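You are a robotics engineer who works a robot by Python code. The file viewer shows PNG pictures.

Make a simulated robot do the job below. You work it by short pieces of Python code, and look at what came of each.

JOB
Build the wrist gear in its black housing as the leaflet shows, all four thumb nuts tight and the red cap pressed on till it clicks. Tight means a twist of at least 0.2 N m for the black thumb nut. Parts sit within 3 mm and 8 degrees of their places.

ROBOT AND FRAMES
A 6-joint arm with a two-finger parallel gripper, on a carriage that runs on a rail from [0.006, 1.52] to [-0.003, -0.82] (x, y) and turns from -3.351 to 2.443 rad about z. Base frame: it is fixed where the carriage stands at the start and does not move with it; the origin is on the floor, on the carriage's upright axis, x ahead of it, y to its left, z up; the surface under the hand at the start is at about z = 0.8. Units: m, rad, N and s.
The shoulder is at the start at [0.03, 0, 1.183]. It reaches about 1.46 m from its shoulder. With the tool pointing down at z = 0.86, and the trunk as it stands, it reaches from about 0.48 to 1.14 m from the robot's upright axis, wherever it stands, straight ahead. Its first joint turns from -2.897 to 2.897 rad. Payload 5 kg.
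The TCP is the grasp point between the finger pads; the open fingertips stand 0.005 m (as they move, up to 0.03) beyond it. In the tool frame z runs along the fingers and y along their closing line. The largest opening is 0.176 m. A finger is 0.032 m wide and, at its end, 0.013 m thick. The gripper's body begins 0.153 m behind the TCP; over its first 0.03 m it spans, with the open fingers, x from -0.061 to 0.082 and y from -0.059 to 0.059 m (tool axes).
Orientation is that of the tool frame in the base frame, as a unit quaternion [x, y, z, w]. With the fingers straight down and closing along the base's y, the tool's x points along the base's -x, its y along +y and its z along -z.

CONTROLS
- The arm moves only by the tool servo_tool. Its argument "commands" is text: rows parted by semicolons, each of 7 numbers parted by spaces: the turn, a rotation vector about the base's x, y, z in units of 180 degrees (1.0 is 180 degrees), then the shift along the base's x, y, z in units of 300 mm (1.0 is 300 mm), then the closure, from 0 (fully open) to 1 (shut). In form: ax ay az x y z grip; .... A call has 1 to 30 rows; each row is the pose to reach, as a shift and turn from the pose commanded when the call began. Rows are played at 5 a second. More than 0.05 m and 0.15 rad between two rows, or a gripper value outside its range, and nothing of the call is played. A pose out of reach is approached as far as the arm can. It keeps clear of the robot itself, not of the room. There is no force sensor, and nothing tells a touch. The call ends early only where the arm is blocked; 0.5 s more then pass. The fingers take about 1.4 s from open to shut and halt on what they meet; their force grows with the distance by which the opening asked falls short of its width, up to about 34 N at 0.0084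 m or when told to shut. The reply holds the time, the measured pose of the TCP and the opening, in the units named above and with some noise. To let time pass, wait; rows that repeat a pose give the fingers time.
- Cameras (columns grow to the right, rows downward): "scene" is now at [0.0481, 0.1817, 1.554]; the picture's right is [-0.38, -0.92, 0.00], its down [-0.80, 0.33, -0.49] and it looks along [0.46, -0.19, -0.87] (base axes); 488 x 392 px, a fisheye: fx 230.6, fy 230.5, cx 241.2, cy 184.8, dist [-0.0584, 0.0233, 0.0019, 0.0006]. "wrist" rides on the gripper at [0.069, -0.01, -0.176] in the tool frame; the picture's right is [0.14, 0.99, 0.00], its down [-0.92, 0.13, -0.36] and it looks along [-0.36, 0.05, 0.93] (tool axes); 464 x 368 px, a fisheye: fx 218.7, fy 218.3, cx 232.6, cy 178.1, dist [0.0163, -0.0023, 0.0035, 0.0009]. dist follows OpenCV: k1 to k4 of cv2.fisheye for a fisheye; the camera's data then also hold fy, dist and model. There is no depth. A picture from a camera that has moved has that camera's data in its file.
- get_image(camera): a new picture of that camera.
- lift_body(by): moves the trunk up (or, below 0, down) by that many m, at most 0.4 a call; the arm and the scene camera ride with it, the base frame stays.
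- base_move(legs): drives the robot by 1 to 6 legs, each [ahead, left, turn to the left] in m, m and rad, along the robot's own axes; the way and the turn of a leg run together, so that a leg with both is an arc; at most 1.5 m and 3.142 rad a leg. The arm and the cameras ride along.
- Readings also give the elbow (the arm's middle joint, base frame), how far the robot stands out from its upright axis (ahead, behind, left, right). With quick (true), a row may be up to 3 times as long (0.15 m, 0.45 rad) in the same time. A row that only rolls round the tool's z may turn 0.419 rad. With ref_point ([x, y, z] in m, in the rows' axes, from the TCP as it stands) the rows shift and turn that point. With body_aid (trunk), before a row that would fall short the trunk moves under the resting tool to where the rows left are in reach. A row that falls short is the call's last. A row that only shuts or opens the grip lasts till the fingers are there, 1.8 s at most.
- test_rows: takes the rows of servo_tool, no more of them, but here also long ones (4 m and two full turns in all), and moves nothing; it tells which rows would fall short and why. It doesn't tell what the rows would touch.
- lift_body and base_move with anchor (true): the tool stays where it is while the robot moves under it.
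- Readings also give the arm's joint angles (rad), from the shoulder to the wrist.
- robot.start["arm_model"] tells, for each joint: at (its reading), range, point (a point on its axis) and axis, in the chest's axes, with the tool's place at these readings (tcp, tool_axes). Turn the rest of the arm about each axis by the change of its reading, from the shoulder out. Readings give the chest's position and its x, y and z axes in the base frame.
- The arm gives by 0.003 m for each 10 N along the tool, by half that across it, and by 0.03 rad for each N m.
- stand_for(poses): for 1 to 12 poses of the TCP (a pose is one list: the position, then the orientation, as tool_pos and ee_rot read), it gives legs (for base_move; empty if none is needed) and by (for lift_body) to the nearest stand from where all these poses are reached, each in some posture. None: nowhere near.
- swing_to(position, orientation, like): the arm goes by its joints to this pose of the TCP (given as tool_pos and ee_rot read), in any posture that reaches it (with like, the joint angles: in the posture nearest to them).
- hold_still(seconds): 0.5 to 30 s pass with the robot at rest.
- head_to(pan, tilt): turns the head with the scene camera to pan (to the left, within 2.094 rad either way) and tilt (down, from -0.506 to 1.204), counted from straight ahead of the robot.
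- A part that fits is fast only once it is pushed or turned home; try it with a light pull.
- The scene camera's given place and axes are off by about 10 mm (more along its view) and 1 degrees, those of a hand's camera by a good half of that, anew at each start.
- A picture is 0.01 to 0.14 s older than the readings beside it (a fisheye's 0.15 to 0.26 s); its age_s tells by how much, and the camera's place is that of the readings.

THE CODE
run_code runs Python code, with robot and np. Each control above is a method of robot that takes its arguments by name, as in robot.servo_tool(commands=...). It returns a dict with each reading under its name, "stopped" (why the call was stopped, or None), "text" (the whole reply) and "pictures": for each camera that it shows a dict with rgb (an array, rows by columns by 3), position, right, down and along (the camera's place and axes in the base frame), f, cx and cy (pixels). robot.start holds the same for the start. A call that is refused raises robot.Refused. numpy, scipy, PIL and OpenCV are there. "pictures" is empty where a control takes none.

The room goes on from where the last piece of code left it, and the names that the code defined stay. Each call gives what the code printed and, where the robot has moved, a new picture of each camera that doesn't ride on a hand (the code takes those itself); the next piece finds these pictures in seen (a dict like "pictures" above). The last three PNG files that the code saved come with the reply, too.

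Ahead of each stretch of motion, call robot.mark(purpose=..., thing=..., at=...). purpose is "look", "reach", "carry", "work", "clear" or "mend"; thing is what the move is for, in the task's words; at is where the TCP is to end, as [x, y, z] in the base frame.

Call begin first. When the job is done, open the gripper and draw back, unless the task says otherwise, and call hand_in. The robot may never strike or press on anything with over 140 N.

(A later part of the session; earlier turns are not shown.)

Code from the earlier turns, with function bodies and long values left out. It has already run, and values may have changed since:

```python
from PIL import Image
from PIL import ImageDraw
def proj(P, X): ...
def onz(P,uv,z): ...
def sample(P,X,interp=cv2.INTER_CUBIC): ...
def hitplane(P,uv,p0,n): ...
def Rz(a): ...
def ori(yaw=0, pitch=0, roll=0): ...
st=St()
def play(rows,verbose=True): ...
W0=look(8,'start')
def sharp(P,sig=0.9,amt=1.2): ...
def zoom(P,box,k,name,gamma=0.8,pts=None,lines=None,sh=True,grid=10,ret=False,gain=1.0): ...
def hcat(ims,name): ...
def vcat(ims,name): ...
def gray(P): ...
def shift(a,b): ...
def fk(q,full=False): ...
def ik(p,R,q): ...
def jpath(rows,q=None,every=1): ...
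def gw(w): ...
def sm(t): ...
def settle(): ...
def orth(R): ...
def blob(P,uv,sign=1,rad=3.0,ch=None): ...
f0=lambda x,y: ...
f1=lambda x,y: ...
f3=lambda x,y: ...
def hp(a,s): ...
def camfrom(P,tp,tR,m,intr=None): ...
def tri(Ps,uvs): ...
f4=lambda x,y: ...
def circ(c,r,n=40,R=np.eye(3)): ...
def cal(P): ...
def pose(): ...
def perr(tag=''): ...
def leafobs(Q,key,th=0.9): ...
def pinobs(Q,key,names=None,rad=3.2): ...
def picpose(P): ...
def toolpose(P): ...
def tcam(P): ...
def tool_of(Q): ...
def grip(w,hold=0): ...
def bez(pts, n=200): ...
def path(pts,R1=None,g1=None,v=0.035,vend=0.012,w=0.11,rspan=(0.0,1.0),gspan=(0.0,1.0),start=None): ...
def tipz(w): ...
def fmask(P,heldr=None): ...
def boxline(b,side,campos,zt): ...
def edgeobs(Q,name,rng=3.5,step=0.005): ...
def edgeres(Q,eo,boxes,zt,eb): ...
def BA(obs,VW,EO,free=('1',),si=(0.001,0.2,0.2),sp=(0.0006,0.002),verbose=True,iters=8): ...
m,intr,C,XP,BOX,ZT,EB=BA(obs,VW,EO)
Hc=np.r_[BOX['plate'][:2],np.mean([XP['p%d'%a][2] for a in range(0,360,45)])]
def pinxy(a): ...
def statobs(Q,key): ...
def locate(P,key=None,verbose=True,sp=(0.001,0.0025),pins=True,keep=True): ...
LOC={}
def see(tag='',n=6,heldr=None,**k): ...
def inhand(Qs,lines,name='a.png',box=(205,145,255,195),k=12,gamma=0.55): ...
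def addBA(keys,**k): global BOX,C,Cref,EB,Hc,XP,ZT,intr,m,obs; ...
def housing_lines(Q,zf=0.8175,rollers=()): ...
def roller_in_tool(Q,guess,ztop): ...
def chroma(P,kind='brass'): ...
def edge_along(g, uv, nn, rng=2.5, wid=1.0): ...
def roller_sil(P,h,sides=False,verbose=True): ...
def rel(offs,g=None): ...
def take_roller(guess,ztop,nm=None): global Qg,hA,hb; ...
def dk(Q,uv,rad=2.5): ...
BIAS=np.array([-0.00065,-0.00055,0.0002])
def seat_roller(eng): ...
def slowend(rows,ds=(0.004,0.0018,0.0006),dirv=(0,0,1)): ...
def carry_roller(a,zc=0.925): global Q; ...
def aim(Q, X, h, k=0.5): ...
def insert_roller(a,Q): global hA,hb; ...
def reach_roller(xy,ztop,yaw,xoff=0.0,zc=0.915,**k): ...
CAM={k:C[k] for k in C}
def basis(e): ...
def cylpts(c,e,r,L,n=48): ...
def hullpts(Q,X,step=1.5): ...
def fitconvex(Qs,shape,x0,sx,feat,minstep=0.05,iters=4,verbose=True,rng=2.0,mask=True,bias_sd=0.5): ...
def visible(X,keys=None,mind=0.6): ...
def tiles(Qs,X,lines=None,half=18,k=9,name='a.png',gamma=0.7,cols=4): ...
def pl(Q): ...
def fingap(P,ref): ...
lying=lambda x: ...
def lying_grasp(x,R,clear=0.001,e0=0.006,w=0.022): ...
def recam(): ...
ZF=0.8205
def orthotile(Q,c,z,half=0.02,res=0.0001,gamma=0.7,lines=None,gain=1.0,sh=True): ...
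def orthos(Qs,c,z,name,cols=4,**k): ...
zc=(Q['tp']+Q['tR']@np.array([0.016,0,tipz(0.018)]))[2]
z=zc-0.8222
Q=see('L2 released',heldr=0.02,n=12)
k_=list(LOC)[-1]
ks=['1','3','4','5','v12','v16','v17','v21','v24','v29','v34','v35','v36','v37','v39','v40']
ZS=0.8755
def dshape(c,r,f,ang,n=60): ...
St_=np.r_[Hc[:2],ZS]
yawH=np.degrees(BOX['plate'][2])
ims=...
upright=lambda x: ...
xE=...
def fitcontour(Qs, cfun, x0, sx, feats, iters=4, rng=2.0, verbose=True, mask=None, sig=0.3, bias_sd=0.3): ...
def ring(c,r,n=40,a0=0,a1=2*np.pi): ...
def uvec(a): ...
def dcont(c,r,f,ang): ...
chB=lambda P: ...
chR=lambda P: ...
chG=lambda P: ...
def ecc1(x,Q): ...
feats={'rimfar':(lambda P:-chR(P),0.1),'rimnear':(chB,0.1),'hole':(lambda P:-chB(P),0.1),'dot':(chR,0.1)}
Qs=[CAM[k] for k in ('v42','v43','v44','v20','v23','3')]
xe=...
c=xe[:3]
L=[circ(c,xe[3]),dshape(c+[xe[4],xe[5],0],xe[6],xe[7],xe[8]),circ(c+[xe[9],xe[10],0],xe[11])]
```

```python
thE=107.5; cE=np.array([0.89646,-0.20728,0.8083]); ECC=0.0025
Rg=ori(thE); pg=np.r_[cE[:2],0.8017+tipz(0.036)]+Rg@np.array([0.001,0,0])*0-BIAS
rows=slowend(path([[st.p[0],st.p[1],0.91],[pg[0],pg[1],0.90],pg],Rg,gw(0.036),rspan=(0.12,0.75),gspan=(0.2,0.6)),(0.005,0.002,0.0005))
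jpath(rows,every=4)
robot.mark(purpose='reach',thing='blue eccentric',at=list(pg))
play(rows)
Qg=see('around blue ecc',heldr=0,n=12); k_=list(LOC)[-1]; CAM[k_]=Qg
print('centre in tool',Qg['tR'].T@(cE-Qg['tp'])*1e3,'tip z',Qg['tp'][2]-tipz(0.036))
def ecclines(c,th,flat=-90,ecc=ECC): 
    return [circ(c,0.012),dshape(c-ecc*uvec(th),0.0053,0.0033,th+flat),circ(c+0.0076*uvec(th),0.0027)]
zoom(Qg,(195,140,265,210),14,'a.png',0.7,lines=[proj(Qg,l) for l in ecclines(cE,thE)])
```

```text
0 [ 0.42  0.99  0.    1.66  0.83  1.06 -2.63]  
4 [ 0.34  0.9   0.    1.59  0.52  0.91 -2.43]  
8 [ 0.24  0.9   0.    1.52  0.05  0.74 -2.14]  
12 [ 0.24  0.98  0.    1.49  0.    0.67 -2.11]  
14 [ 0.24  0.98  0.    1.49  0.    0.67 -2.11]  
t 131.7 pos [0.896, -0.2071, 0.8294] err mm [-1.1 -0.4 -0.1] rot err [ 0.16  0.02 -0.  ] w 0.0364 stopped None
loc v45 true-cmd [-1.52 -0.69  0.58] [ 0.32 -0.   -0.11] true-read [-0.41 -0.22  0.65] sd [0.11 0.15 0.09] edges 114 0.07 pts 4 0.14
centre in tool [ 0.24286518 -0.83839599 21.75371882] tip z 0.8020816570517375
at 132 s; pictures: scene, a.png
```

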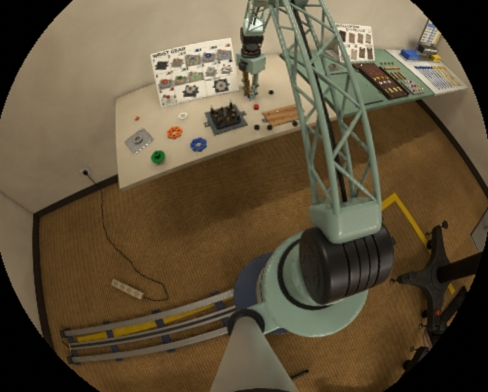

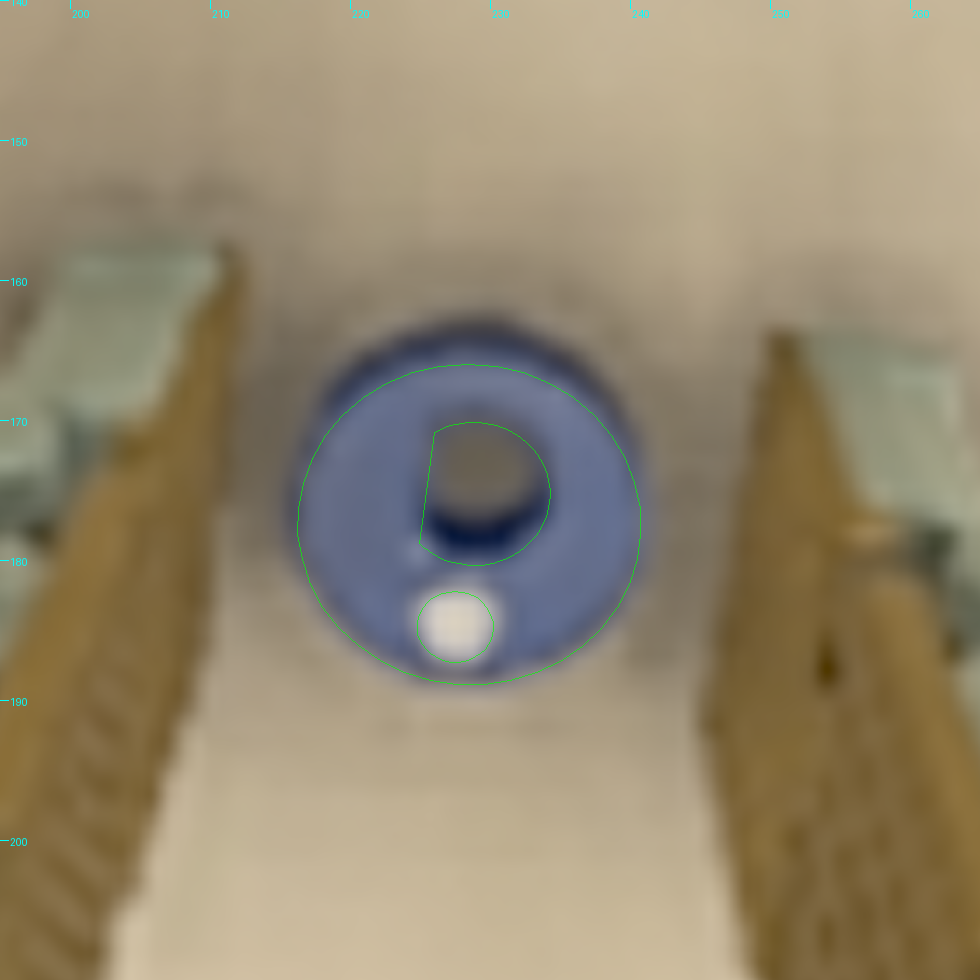

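```python
def cyclo(c,th,e,rr,Rp=0.042,n=140,N=8):
    # valley of the outline at angle th (deg)
    t=(np.arange(n)+.5)/n*2*np.pi
    x=Rp*np.cos(t)-e*np.cos(N*t); y=Rp*np.sin(t)-e*np.sin(N*t); dx=-Rp*np.sin(t)+e*N*np.sin(N*t); dy=Rp*np.cos(t)-e*N*np.cos(N*t)
    nn=np.stack([dy,-dx,0*t],1); nn/=np.linalg.norm(nn,axis=1)[:,None]
    P=np.stack([x,y,0*t],1)-rr*nn; Rm=Rz(th); return np.array(c)+P@Rm.T,nn@Rm.T
cB=onz(CAM['1'],np.array([339.3,73.5]),0.808); print(cB,visible(cB,mind=0.55))
Qs=[CAM[k] for k in ('1','3','4','v12','v37','v14')]
orthos(Qs,cB,0.8083,'a.png',half=0.048,res=0.0002,cols=3,lines=[cyclo(cB,0,0.003,0.006)[0]])
```

```text
[0.68942654 0.12431985 0.808     ] [('0', 0.55), ('1', 0.41), ('3', 0.36), ('4', 0.3), ('5', 0.36), ('v12', 0.31), ('v09', 0.35), ('v10', 0.35), ('v11', 0.35), ('v13', 0.29), ('v14', 0.27), ('v15', 0.26), ('v21', 0.33), ('v22', 0.33), ('v23', 0.33), ('v24', 0.32), ('v26', 0.31), ('v27', 0.3), ('v29', 0.31), ('v30', 0.3), ('v31', 0.3), ('v32', 0.3), ('v33', 0.3), ('v34', 0.3), ('v37', 0.19), ('v38', 0.18), ('v39', 0.17)]
at 132 s; pictures: a.png
```

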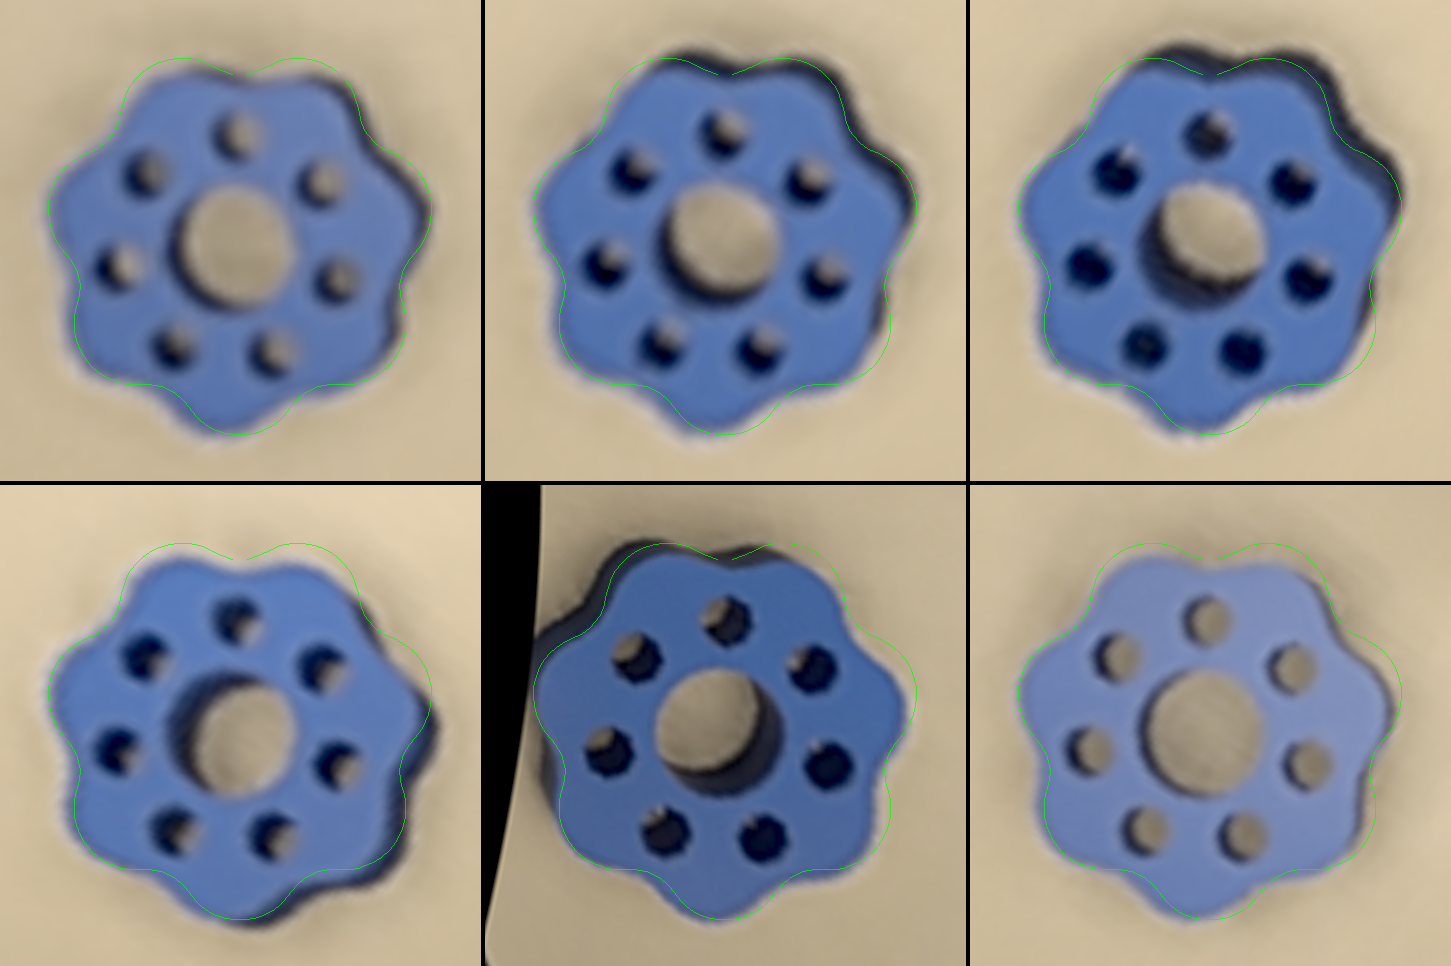

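```python
def disc1(x,Q):
    # x: cx,cy,z,th,e,rr,bore,holeR,holer,dth
    c=x[:3]; X,N=cyclo(c,x[3],x[4],x[5]); s=(N*(Q['position']-X)).sum(1)/np.linalg.norm(Q['position']-X,axis=1)
    out=[('far',X,N,s<-0.02),('near',X,N,s>0.2)]
    Xs=[];Ns=[]
    for cc,r,n in [(c,x[6],40)]+[(c+x[7]*uvec(x[3]+x[9]+i*360/7),x[8],16) for i in range(7)]:
        a,b=ring(cc,r,n); Xs.append(a); Ns.append(-b)
    X=np.vstack(Xs); N=np.vstack(Ns); s=(N*(Q['position']-X)).sum(1)/np.linalg.norm(Q['position']-X,axis=1)
    return out+[('far',X,N,s<-0.02),('near',X,N,s>0.2)]
fB={'far':(lambda P:(np.asarray(P['rgb'])[...,2]-np.asarray(P['rgb'])[...,0])/255,0.1),'near':(chB,0.1)}
Qs=[CAM[k] for k in ('1','3','4','5','v12','v37','v38','v14','v26','v29')]
xB=fitcontour(Qs,disc1,[0.6885,0.1255,0.8083,-3,0.0025,0.006,0.0128,0.0225,0.005,0],[.002,.002,.001,5,.001,.001,.001,.001,.001,3],fB)
def disclines(c,th,x=xB): return [np.vstack([cyclo(c,th,x[4],x[5])[0]]*2)[:141],circ(c,x[6])]+[circ(c+x[7]*uvec(th+i*360/7),x[8]) for i in range(7)]
orthos([CAM[k] for k in ('v37','v14')],xB[:3],xB[2],'a.png',half=0.045,res=0.00012,cols=3,lines=disclines(xB[:3],xB[3]))
```

```text
fit [0.68786, 0.12574, 0.80842, -3.59629, 0.00217, 0.00695, 0.0128, 0.02247, 0.00497, -0.02251] sd [2e-05, 2e-05, 4e-05, 0.07508, 2e-05, 3e-05, 4e-05, 2e-05, 3e-05, 0.0933] bias {'far': 0.32, 'near': -0.1} n [[75, 43, 71, 56], [73, 49, 72, 63], [75, 49, 71, 66], [75, 49, 71, 63], [75, 48, 73, 63], [81, 39, 72, 64], [81, 47, 71, 66], [87, 1, 71, 49], [75, 45, 72, 62], [75, 47, 75, 59]] med 0.17
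at 132 s; pictures: a.png
```

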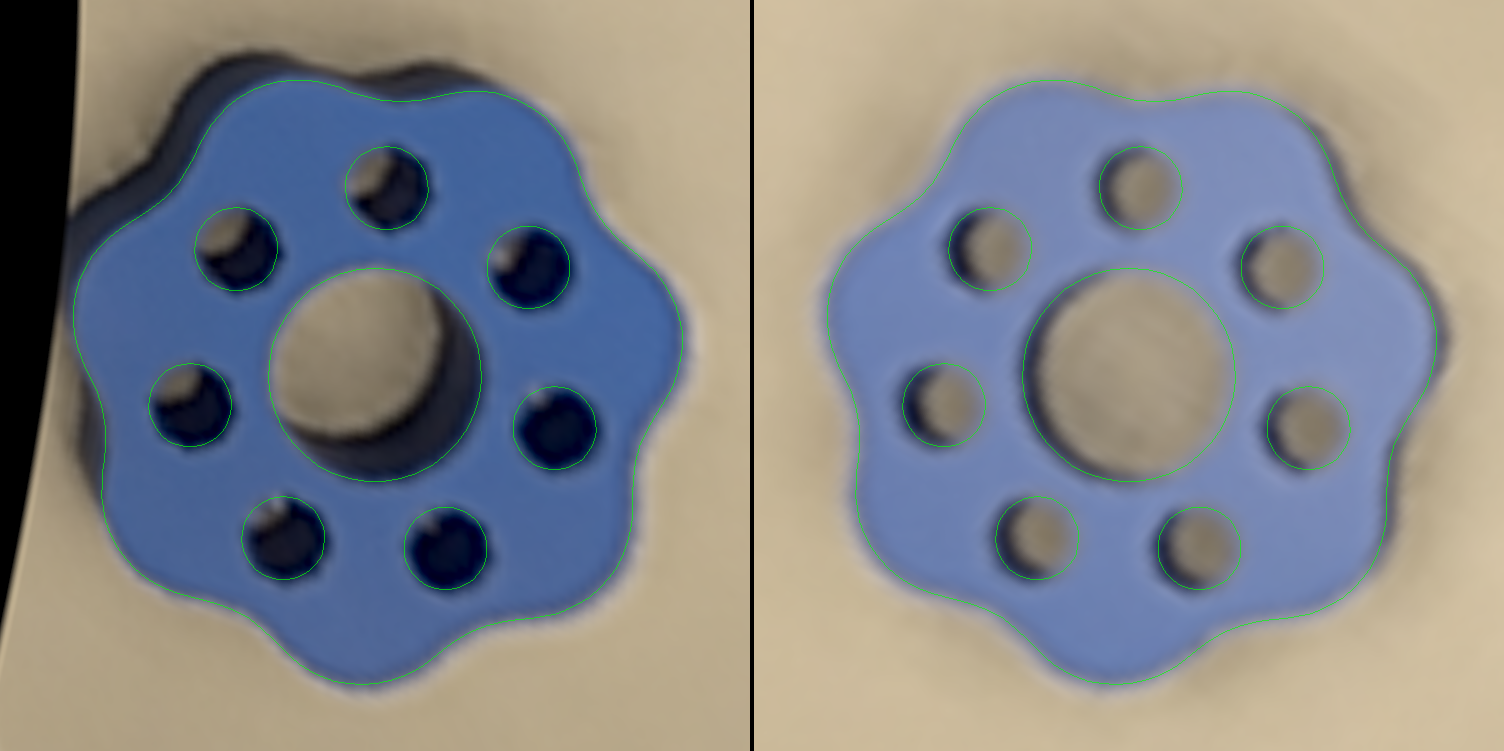

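```python
ECC=0.0022
def eccfit(Q,c,th,col='blue',verbose=True,ecc=None):
    z=c[2]
    def cf(x,Q):
        cc=np.r_[x[:2],z]; Xo,No=ring(cc,x[3],48); s=(No*(Q['position']-Xo)).sum(1)/np.linalg.norm(Q['position']-Xo,axis=1)
        free=np.abs(No@Q['tR'][:,1])<(0.8 if Q['meas'][2]<0.028 else 2)
        Xb=Xo-[0,0,0.008]; Xd,Nd=ring(cc+x[4]*uvec(x[2]),0.0027,16)
        return [('rim',Xo,No,(s<0)&free),('rim',Xb,No,(s>0.1)&free),('dot',Xd,Nd,None)]
    ft={'rim':(lambda P:chroma(P,col),0.05),'dot':(chR if col=='blue' else chB,0.1)}
    return fitcontour([Q],cf,[c[0],c[1],th,0.012,0.0076],[.002,.002,10,.0003,.0002],ft,verbose=verbose)
x=eccfit(Qg,cE,thE)
hE=Qg['tR'].T@(np.r_[x[:2],cE[2]]-Qg['tp']); print(hE*1e3)
dd=st.R@np.array([0,hE[1],0])
play([(st.p+dd*0.8,st.R,gw(0.028)),(st.p+dd*0.8,st.R,gw(0.016)),(st.p+dd*0.8,st.R,gw(0.016))])
hE[1]=0
Ri=ori(-90+yawH); hH=hE+np.array([ECC,0,0.008])
tg=np.r_[Hc[:2],0.8795]-Ri@hH-BIAS
robot.mark(purpose='carry',thing='blue eccentric',at=list(tg-[0,0,0.059]))
# turn clockwise by 198 deg in two halves
mid=np.r_[0.5*(st.p[:2]+tg[:2]),0.925]
rows=path([[st.p[0],st.p[1],0.925],[tg[0],tg[1],0.925],tg],v=0.02)
def withyaw(rows,y0,y1,span=(0.1,0.85)):
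    n=len(rows); out=[]
    for i,(p,R,g) in enumerate(rows):
        t=np.clip(((i+1)/n-span[0])/(span[1]-span[0]),0,1); t=0.7*t+0.3*sm(t); out.append((p,ori(y0+(y1-y0)*t),g))
    return out
def turnpath(pts,y0,y1,g1=None,span=(0.1,0.85),v=0.04,**k):
    while True:
        rows=path(pts,None,g1,v=v,**k)
        if abs(np.radians(y1-y0))*1.15/(len(rows)*(span[1]-span[0]))<0.14 or v<0.006: return withyaw(rows,y0,y1,span)
        v*=0.93
rows=slowend(turnpath([[st.p[0],st.p[1],0.925],[tg[0],tg[1],0.925],tg],thE,-90+yawH,span=(0.04,0.92)))
print(len(rows)); jpath(rows,every=8)
```

```text
fit [0.8965, -0.20738, 108.49026, 0.01202, 0.00736] sd [9e-05, 7e-05, 1.11104, 0.00022, 0.00011] bias {'dot': -0.11, 'rim': -0.02} n [[26, 17, 16]] med 0.12
[ 0.35021771 -0.85070036 21.75316146]
t 133.4 pos [0.8975, -0.207, 0.83] err mm [-0.3 -0.5  0.5] rot err [ 0.07  0.09 -0.  ] w 0.0247 stopped None
36
0 [ 0.23  0.97  0.    1.49  0.    0.68 -2.11]  
8 [ 0.23  0.89  0.    1.49  0.    0.76 -1.29]  
16 [ 0.18  0.83  0.    1.62  0.    0.7  -0.17]  
24 [0.11 0.77 0.   1.75 0.   0.62 0.93]  
32 [0.05 0.75 0.   1.84 0.   0.54 1.53]  
35 [0.05 0.76 0.   1.84 0.   0.54 1.53]
at 133 s; pictures: scene
```

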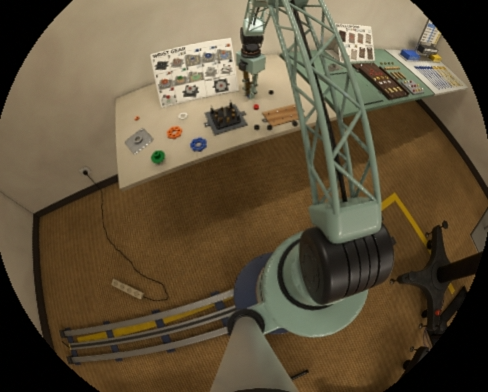

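```python
def turnpath(pts,y0,y1,g1=None,v=0.04,pre=1,ends=(0.004,0.0018,0.0006),gspan=(0.2,0.7)):
    g0=st.g; g1=g0 if g1 is None else g1
    B=bez([st.p]+list(pts)); s=np.r_[0,np.cumsum(np.linalg.norm(np.diff(B,axis=0),axis=1))]; L=s[-1]-(ends[0] if ends else 0)
    A=abs(np.radians(y1-y0)); n=int(np.ceil(max(A/0.142+pre+1,L/v*1.25,abs(g1-g0)/0.12/(gspan[1]-gspan[0]),2)))
    t=np.arange(1,n+1)/n; S=L*(0.55*t+0.45*sm(t))
    wv=np.ones(n); wv[:pre]=0; wv[min(pre,n-1)]=0.6; wv[-1]=0.5; f=np.cumsum(wv)/wv.sum()
    at=lambda x:np.array([np.interp(x,s,B[:,k]) for k in range(3)])
    rows=[(at(x),ori(y0+(y1-y0)*a),float(g0+(g1-g0)*np.clip((tt-gspan[0])/(gspan[1]-gspan[0]),0,1))) for x,a,tt in zip(S,f,t)]
    return rows+[(at(s[-1]-d),ori(y1),g1) for d in (list(ends[1:])+[0] if ends else [])]
rows=turnpath([[st.p[0],st.p[1],0.925],[tg[0],tg[1],0.925],tg],thE,-90+yawH); print(len(rows),np.round([r_[0] for r_ in rows[::3]],3))
play(rows)
Q=see('blue ecc over shaft',heldr=0.014,n=12)
c=Q['tp']+Q['tR']@hE; x=eccfit(Q,c,270); c=np.r_[x[:2],c[2]]; print('in tool',Q['tR'].T@(c-Q['tp'])*1e3,'hole to shaft',(Hc[:2]-(c-ECC*uvec(x[2]))[:2])*1e3,'bottom z',c[2]-0.008)
zoom(Q,(195,140,265,210),14,'a.png',0.7,lines=[proj(Q,l) for l in ecclines(c,x[2],ecc=ECC)+[dshape(St_,0.005,0.003,180+yawH)]])
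```

```text
30 [[ 0.898 -0.207  0.836]
 [ 0.898 -0.207  0.862]
 [ 0.898 -0.207  0.894]
 [ 0.889 -0.193  0.924]
 [ 0.868 -0.159  0.925]
 [ 0.846 -0.125  0.925]
 [ 0.825 -0.093  0.925]
 [ 0.806 -0.064  0.925]
 [ 0.791 -0.04   0.925]
 [ 0.789 -0.036  0.911]]
t 139.8 pos [0.7871, -0.0361, 0.9081] err mm [-1.5 -0.1 -1. ] rot err [0.24 0.08 0.3 ] w 0.0247 stopped None
loc v46 true-cmd [ 0.03 -0.8  -0.37] [0.18 0.14 0.28] true-read [ 1.59 -0.55  0.48] sd [0.14 0.11 0.2 ] edges 90 0.1 pts 33 0.05
fit [0.78838, -0.03735, 271.37264, 0.01227, 0.0075] sd [0.00016, 9e-05, 1.46763, 0.00022, 0.00012] bias {'dot': 0.01, 'rim': 0.3} n [[14, 14, 16]] med 0.14
in tool [-0.66344531 -0.16567441 21.75036673] hole to shaft [-0.39540127  1.19213225] bottom z 0.8789288349526212
at 140 s; pictures: scene, a.png
```

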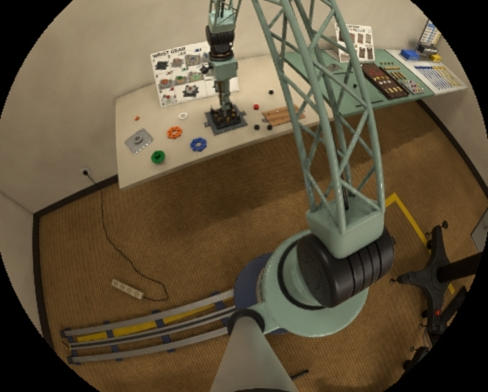

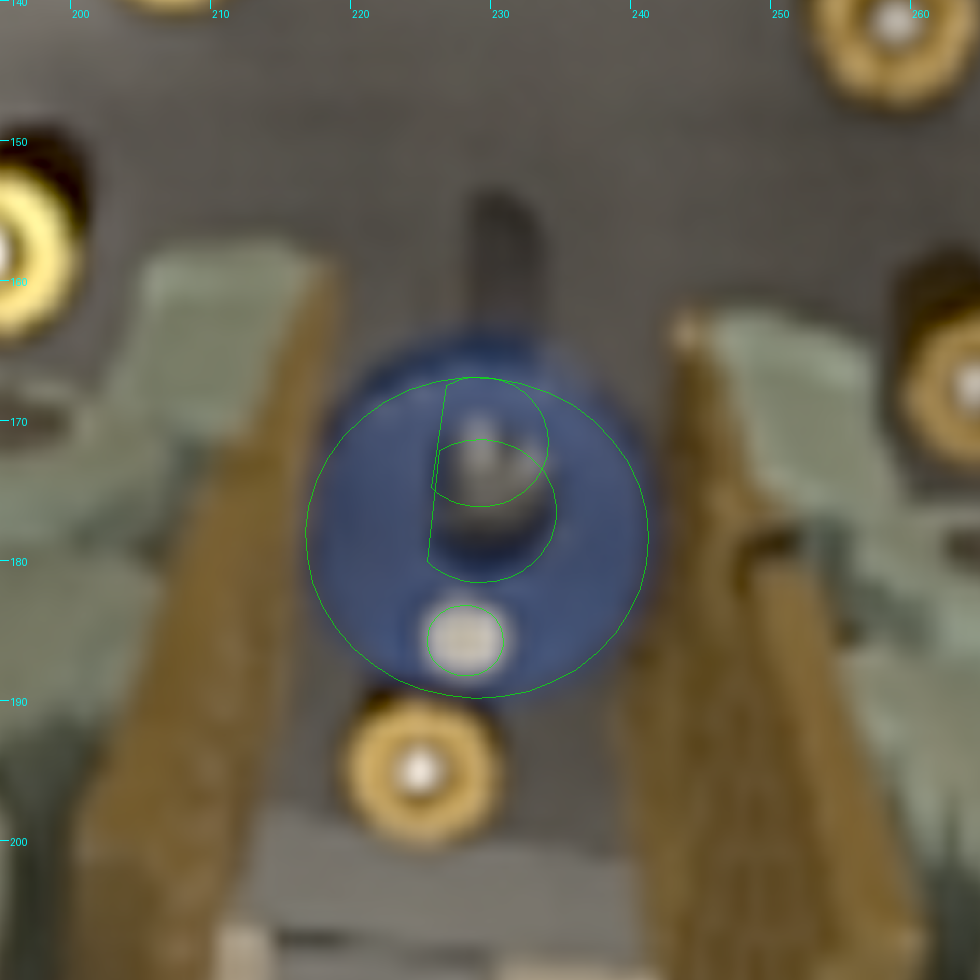

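```python
def plot(curves,xs,name,Wd=1300,H=420,marks=(),ret=False):
    im=Image.new('RGB',(Wd,H),'white'); d=ImageDraw.Draw(im); lo=min(c.min() for c,_ in curves); hi=max(c.max() for c,_ in curves)
    fx=lambda x:(x-xs[0])/(xs[-1]-xs[0])*(Wd-1)
    for x in np.arange(np.ceil(xs[0]),xs[-1]): d.line([(fx(x),0),(fx(x),H)],fill=(225,225,225)); d.text((fx(x)+1,H-12),'%d'%x,fill='black')
    for x in marks: d.line([(fx(x),0),(fx(x),H)],fill='orange')
    for c,col in curves: d.line([(fx(x),H-20-(y-lo)/(hi-lo)*(H-30)) for x,y in zip(xs,c)],fill=col,width=2)
    if ret: return im
    im.save(name)
ims=[]
for q,cc,th in ((Qg,np.r_[0.8965,-0.20738,cE[2]],108),(Q,c,270.5),(CAM['v44'],cE,108)):
    s=np.arange(-18,18,0.1); X=cc+s[None,:,None]*1e-3*uvec(th)+np.array([-.001,0,.001])[:,None,None]*uvec(th+90)+0.0005*uvec(th+90)
    a=sample(q,X).mean(0); ims.append(plot([(a[:,0],'red'),(a[:,1],'green'),(a[:,2],'blue'),(a[:,2]-a[:,0]+60,'black')],s,'',ret=True,H=350))
vcat(ims,'a.png')
```

```text
at 140 s; pictures: a.png
```

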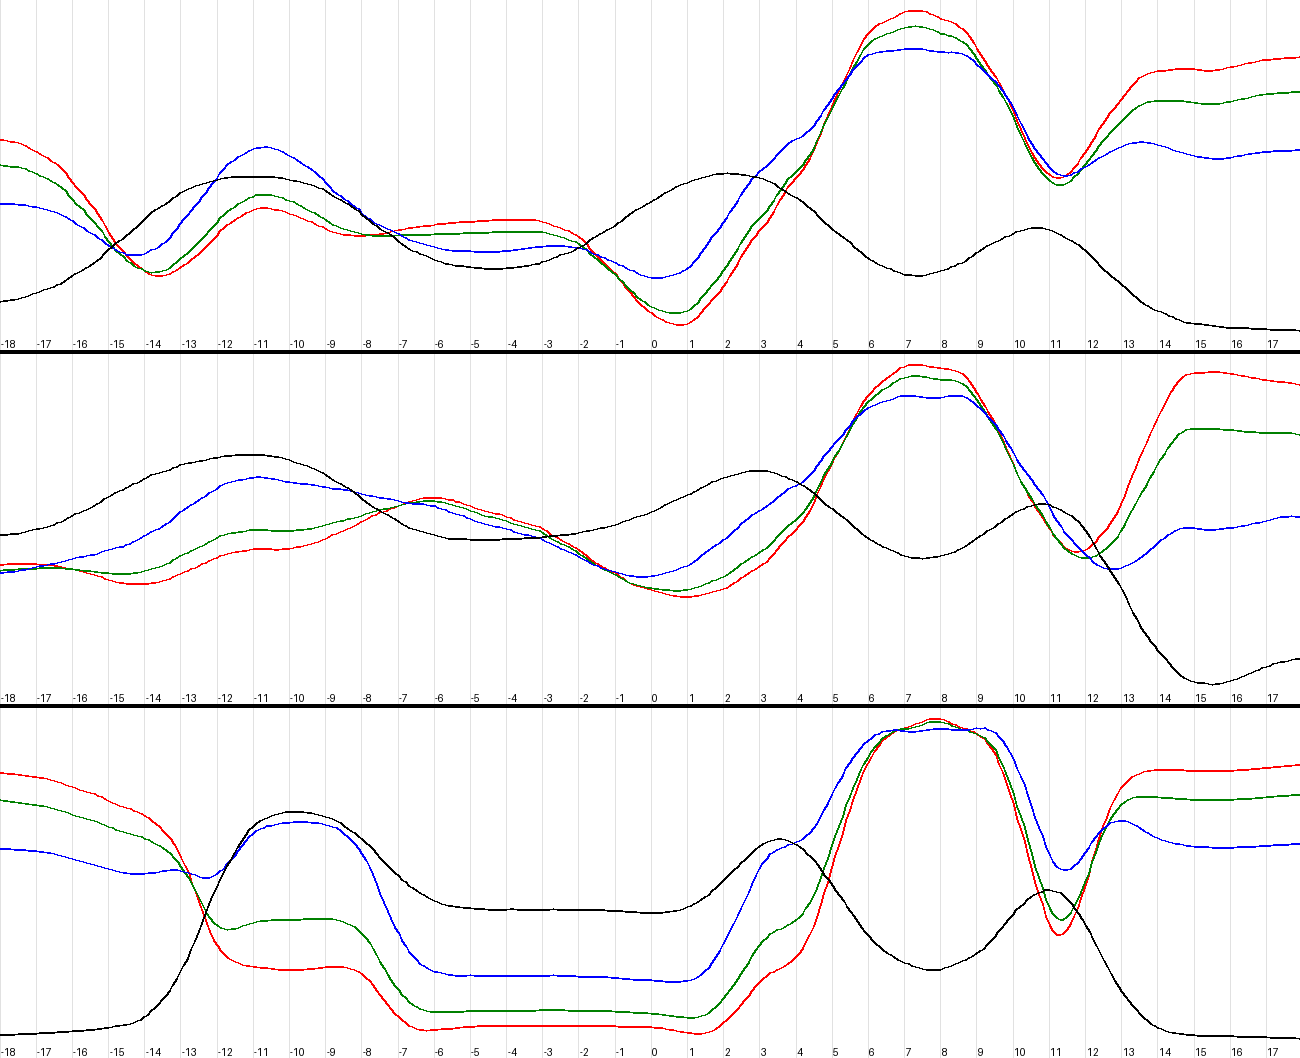

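```python
hH=np.array([-0.00066+0.0028,0,0.02975]); Q1=Q
d=aim(Q,St_,hH,0.7); print(d*1e3); R1=Rz(-1.0)@st.R
play([(st.p+[d[0],d[1],d[2]+z],R1,st.g) for z in (0.0028,0.002,0.001,-0.0005,-0.002,-0.0035)])
Q=see('blue ecc on shaft',heldr=0.014,n=8); print('to shaft top',np.round((St_-(Q['tp']+Q['tR']@hH))*1e3,2))
hcat([zoom(q,(205,150,255,200),12,'',0.6,ret=True) for q in (Q1,Q)],'a.png')
```

```text
[-0.39164846  0.48902094 -3.60942127]
t 141.8 pos [0.7885, -0.0361, 0.9026] err mm [ 0.3 -0.6  0.7] rot err [ 0.24  0.08 -0.16] w 0.0247 stopped None
loc v47 true-cmd [-0.08 -1.11  0.53] [ 0.17  0.13 -0.05] true-read [-0.41 -0.47 -0.23] sd [0.13 0.11 0.19] edges 97 0.11 pts 32 0.06
to shaft top [-0.15  0.39  2.77]
at 142 s; pictures: scene, a.png
```

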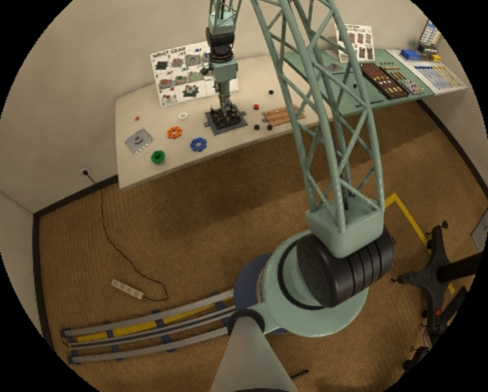

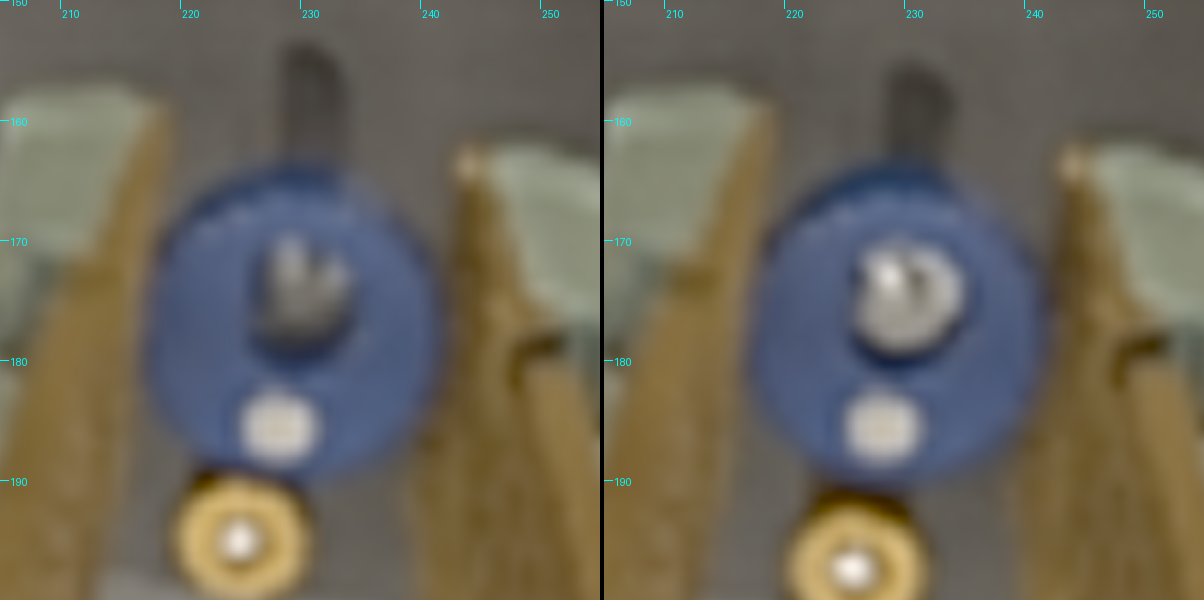

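```python
r=rel([[0,0.0002,-z] for z in (.003,.007,.012,.018)])
if r['tool_pos'][2]-st.p[2]<0.002:
    r=rel([[0,0,-z] for z in (.006,.014,.022,.028,.032,.0338)])
    Q=see('blue ecc down',heldr=0.014,n=8); print('bottom z',(Q['tp']+Q['tR']@hH)[2])
    zoom(Q,(180,130,280,230),9,'a.png',0.6)
```

```text
t 143.4 pos [0.7878, -0.0359, 0.8846] err mm [-0.4 -0.6  0.7] rot err [ 0.24  0.08 -0.16] w 0.0247 stopped None
t 145.0 pos [0.7877, -0.0363, 0.8511] err mm [-0.5 -1.   1. ] rot err [ 0.08 -0.08 -0.16] w 0.0247 stopped None
loc v48 true-cmd [-0.34 -0.98  0.14] [ 0.02 -0.1  -0.09] true-read [ 0.13  0.05 -0.81] sd [0.1  0.08 0.17] edges 83 0.09 pts 18 0.07
bottom z 0.8205360514817964
at 145 s; pictures: scene, a.png
```

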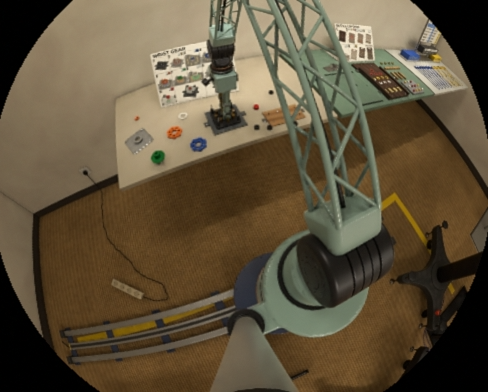

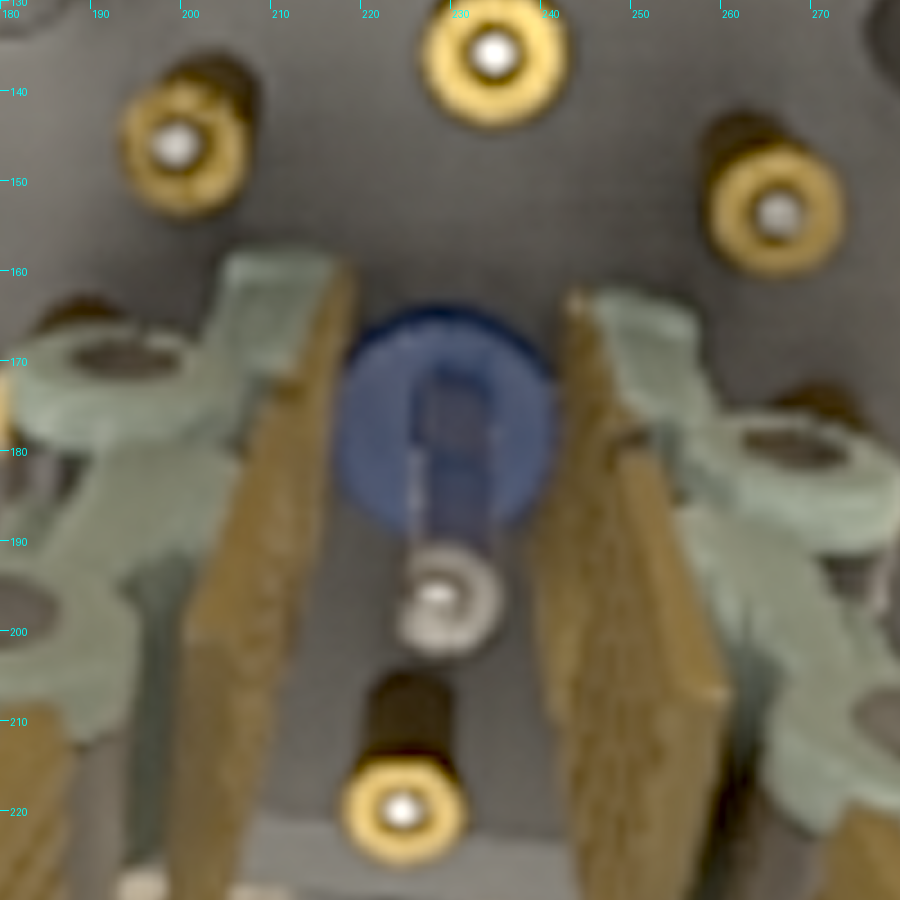

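```python
robot.mark(purpose='clear',thing='blue eccentric',at=[st.p[0],st.p[1],0.92]); grip(0.031)
Xc,_=cyclo([0,0,0],0,xB[4],xB[5],n=1400); dv,dl=Xc[:,0].max(),-Xc[:,0].min(); print(dv,dl,Xc[np.argmax(Xc[:,0])]); WD=dv+dl
thB=xB[3]; cB=xB[:3].copy(); yawg=thB-90
pg=cB+uvec(thB)*(dv-dl)/2; pg[2]=cB[2]-0.004+tipz(WD); pg-=BIAS
robot.mark(purpose='reach',thing='blue disc',at=list(pg))
rows=turnpath([[st.p[0],st.p[1],0.922],[pg[0],pg[1],0.915],pg],-91.3,yawg,gw(0.084),pre=4,gspan=(0.3,0.75),v=0.035,ends=(0.005,0.002,0.0005)); print(len(rows))
play(rows)
Qg=see('around blue disc',heldr=0,n=8)
def discfit(Q,c,th,xs,ft,dth=0.0,zsd=1e-5,verbose=True):
    cf=lambda x,Q:disc1(np.r_[x[:4],xs[4:9],dth],Q)
    return fitcontour([Q],cf,[c[0],c[1],c[2],th],[.002,.002,zsd,3],ft,mask=lambda Q:fmask(Q,0),verbose=verbose)
x=discfit(Qg,cB,thB,xB,fB); print('in tool',Qg['tR'].T@(x[:3]-Qg['tp'])*1e3,'expected y',(dl-dv)/2*1e3,'tip z at close',Qg['tp'][2]-tipz(WD))
zoom(Qg,(160,120,300,240),8,'a.png',0.7,lines=[proj(Qg,l) for l in disclines(x[:3],x[3])])
```

```text
t 146.0 pos [0.7861, -0.0343, 0.8508] err mm [-2.1  1.   0.7] rot err [-0.16 -0.16 -0.  ] w 0.0305 stopped None
0.03477524971337262 0.037219633277189995 [0.03477525 0.01064954 0.        ]
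15
t 149.2 pos [0.6875, 0.126, 0.832] err mm [ 0.2 -0.4  1.3] rot err [-0.25 -0.07 -0.13] w 0.0839 stopped None
loc v49 true-cmd [ 1.13 -1.08  0.13] [-0.03 -0.05 -0.1 ] true-read [ 1.13 -0.61 -1.41] sd [0.22 0.36 0.53] edges 45 0.11 pts 1 0.03
fit [0.6877, 0.12623, 0.80842, -3.58742] sd [3e-05, 7e-05, 1e-05, 0.10468] bias {'far': 0.11, 'near': -0.06} n [[88, 6, 67, 50]] med 0.07
in tool [ 0.90315469 -0.80955991 22.36378156] expected y 1.222191781908688 tip z at close 0.8043511657975413
at 150 s; pictures: scene, a.png
```

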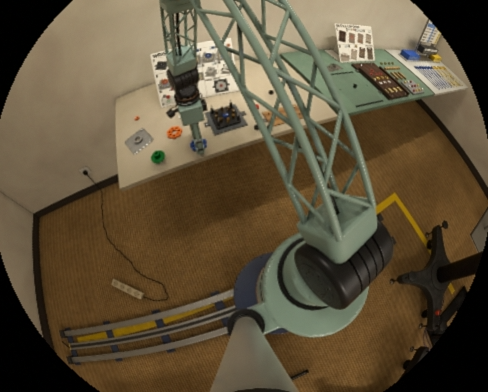

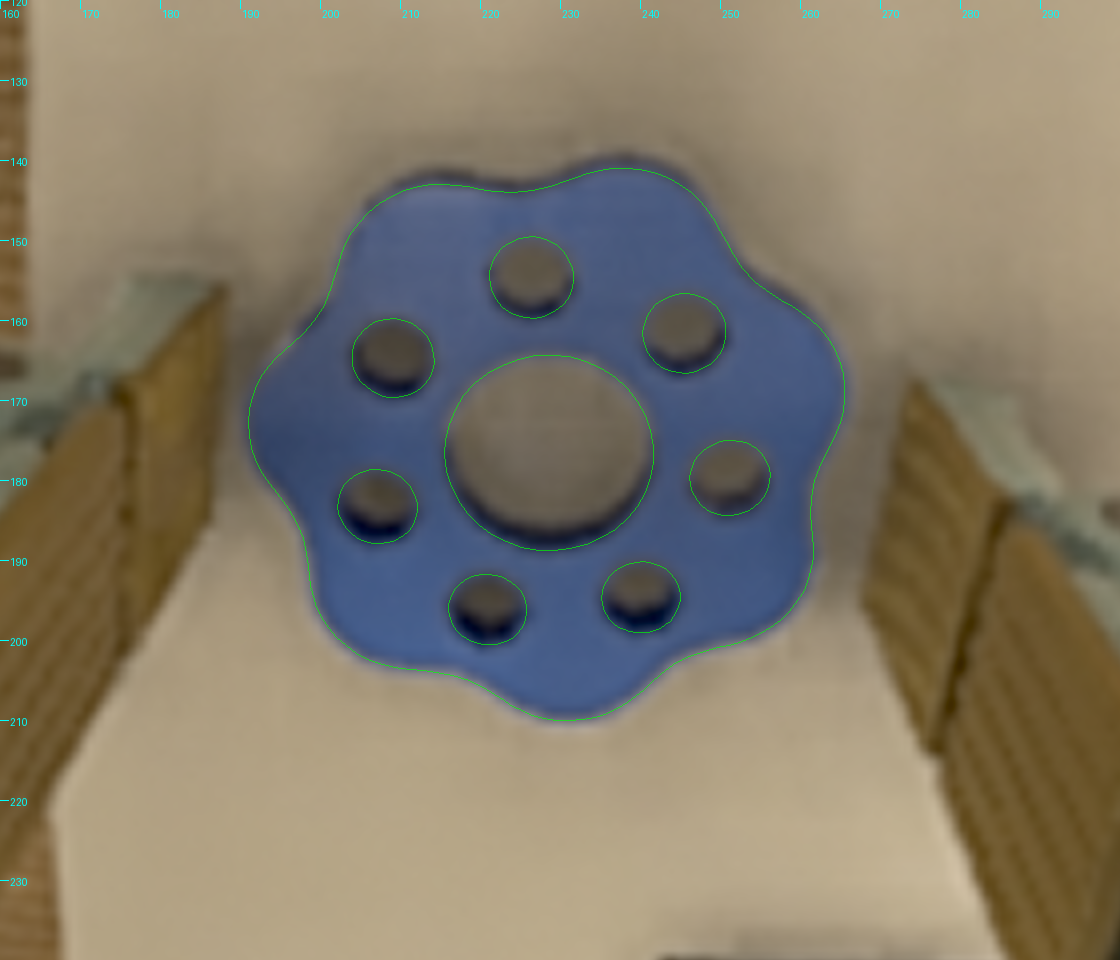

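```python
x=discfit(Qg,cB,thB,xB,fB,zsd=0.002); hD=Qg['tR'].T@(x[:3]-Qg['tp']); print(hD*1e3)
dd=st.R@np.array([0,-0.0013,0])
play([(st.p+dd,st.R,gw(0.076)),(st.p+dd,st.R,gw(0.0665)),(st.p+dd,st.R,gw(0.0665))])
hD[1]=(dl-dv)/2
thT=270+yawH+2*360/7-360; yawi=thT-90; Ri=ori(yawi)
cT=np.r_[Hc[:2],0]+0.0023*uvec(270+yawH); cT[2]=0.8445+0.008+0.003
tg=cT-Ri@hD-BIAS; print(tg,yawi)
robot.mark(purpose='carry',thing='blue disc',at=list(tg-[0,0,0.007]))
play(turnpath([[st.p[0],st.p[1],0.925],[tg[0],tg[1],0.925],tg],yawg,yawi,pre=3,v=0.03))
Q=see('blue disc over rollers',heldr=0.04,n=8)
c=Q['tp']+Q['tR']@hD; x=discfit(Q,c,thT,xB,fB,zsd=0.002); print('in tool',Q['tR'].T@(x[:3]-Q['tp'])*1e3,'to target',(cT-x[:3])*1e3,'angle',x[3]-thT)
zoom(Q,(150,110,310,250),8,'a.png',0.6,lines=[proj(Q,l) for l in disclines(x[:3],x[3])+[circ(pinxy(a)+[0,0,0.002],0.006) for a in range(0,360,45)]])
```

```text
fit [0.6877, 0.12619, 0.80825, -3.59785] sd [3e-05, 9e-05, 0.00025, 0.10508] bias {'far': 0.14, 'near': -0.08} n [[88, 6, 67, 50]] med 0.07
[ 0.86251613 -0.80575099 22.53920874]
t 150.5 pos [0.685, 0.1259, 0.8301] err mm [-1.  -0.5 -0.6] rot err [-0.25 -0.07 -0.13] w 0.0728 stopped None
[ 0.78756114 -0.03681334  0.87783921] -77.43826989727347
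t 154.3 pos [0.7878, -0.0373, 0.8787] err mm [ 0.2 -0.5  0.9] rot err [0.14 0.18 0.19] w 0.066 stopped None
loc v50 true-cmd [-0.38 -0.99  0.7 ] [0.07 0.13 0.12] true-read [-0.62 -0.51 -0.16] sd [0.15 0.13 0.21] edges 63 0.05 pts 17 0.03
fit [0.79068, -0.03711, 0.85706, 14.00986] sd [0.0004, 0.00086, 0.00167, 1.09317] bias {'far': 0.04, 'near': -0.02} n [[5, 0, 1, 5]] med 0.09
in tool [-0.1213884   3.60245881 21.47781843] to target [-2.75855725  0.85255525 -1.55744858] angle 1.4481301518876517
at 155 s; pictures: scene, a.png
```

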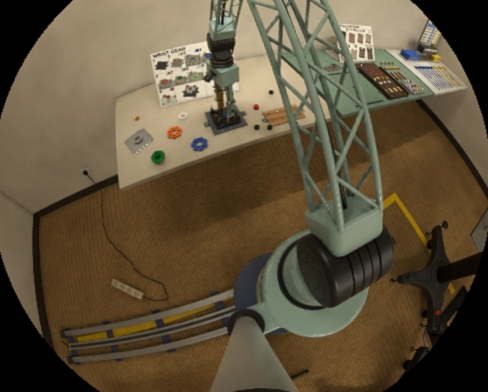

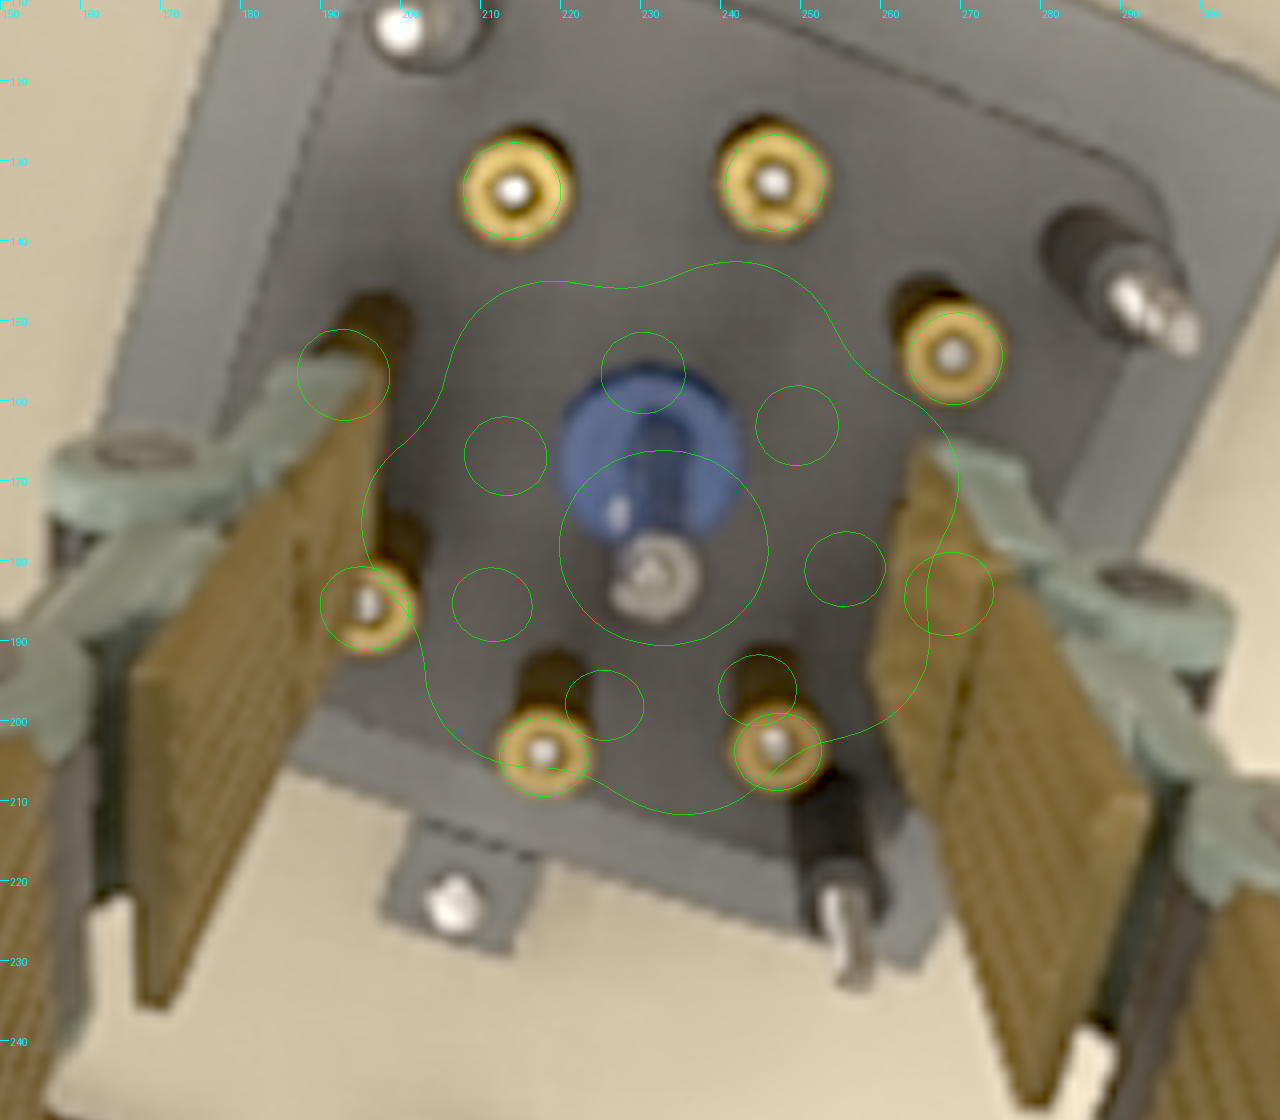

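```python
T=tcam(W0)
for w_,sd,uv in ((0.0839,-1,(187.7,155.2)),(0.0839,1,(273.5,167.3)),(0.0839,1,(267.5,195.5)),(0.0839,-1,(186.2,185.5)),(0.066,-1,(197.3,155.3)),(0.066,1,(264,165.5)),(0.066,1,(258.5,193.5))):
    print(w_,np.round(hitplane(T,uv,np.array([0,sd*w_/2,0]),np.array([0,1.,0]))*1e3,1),round(tipz(w_)*1e3,1))
x=discfit(Q,cB,thB,xB,fB); print(x-xB[:4])
zoom(Q,(0,0,464,368),3,'w3.png',grid=20,lines=[proj(Q,l) for l in disclines(cB,thB)])
for l in st.log[-3:]: print(l[2],l[3]['t'],l[3]['grip_width'],l[3]['text'][:400].replace('\n',' | '))
```

```text
0.0839 [ 18.7 -42.   18.2] 25.3
0.0839 [15.8 42.  25.9] 25.3
0.0839 [-15.2  42.   25.7] 25.3
0.0839 [-14.  -42.   21.9] 25.3
0.066 [ 19.4 -33.   19.5] 26.9
0.066 [15.  33.  30.3] 26.9
0.066 [-16.1  33.   30.1] 26.9
fit [0.6874, 0.12195, 0.80842, -3.01078] sd [0.0001, 9e-05, 1e-05, 0.16314] bias {'far': 0.18, 'near': -0.03} n [[20, 32, 48, 26]] med 0.06
[-4.65779900e-04 -3.79184596e-03 -4.97912775e-08  5.85508084e-01]
0.5227272727272727 149.2 0.0839 t: 149.2 | tool_pos: [0.6875, 0.126, 0.832] | ee_rot: [0.73, 0.684, -0.001, 0.002] | grip_width: 0.0839 | joint angles: [-0.19, 0.799, 0.0, 2.063, -0.007, 0.281, 1.833] | elbow: [0.5165, 0.094, 1.6034] | joints allow a turn about the tool's z of: [1.222, -4.712] | trunk travel left (down, up): [-0.15, 0.2] | robot x, y, heading: [0.0032, 0.0011, -0.005] | stands out: [0.761, 0.247, 1.75, 1.051] | chest position: [0.0
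0.6221590909090908 150.5 0.0728 t: 150.5 | tool_pos: [0.685, 0.1259, 0.8301] | ee_rot: [0.73, 0.684, -0.001, 0.002] | grip_width: 0.0728 | joint angles: [-0.19, 0.798, 0.0, 2.068, -0.005, 0.276, 1.831] | elbow: [0.5144, 0.0937, 1.606] | joints allow a turn about the tool's z of: [1.222, -4.712] | trunk travel left (down, up): [-0.15, 0.2] | robot x, y, heading: [0.0032, 0.0011, -0.005] | stands out: [0.752, 0.247, 1.75, 1.051] | chest position: [-0
0.6221590909090908 154.3 0.066 t: 154.3 | tool_pos: [0.7878, -0.0373, 0.8787] | ee_rot: [0.624, 0.781, 0.0, -0.002] | grip_width: 0.066 | joint angles: [0.051, 0.798, 0.0, 1.852, 0.002, 0.494, 1.297] | elbow: [0.5254, -0.0246, 1.6046] | joints allow a turn about the tool's z of: [1.571, -4.189] | trunk travel left (down, up): [-0.15, 0.2] | robot x, y, heading: [0.0032, 0.0011, -0.005] | stands out: [0.854, 0.247, 1.75, 1.051] | chest position: [-
at 155 s; pictures: w3.png
```

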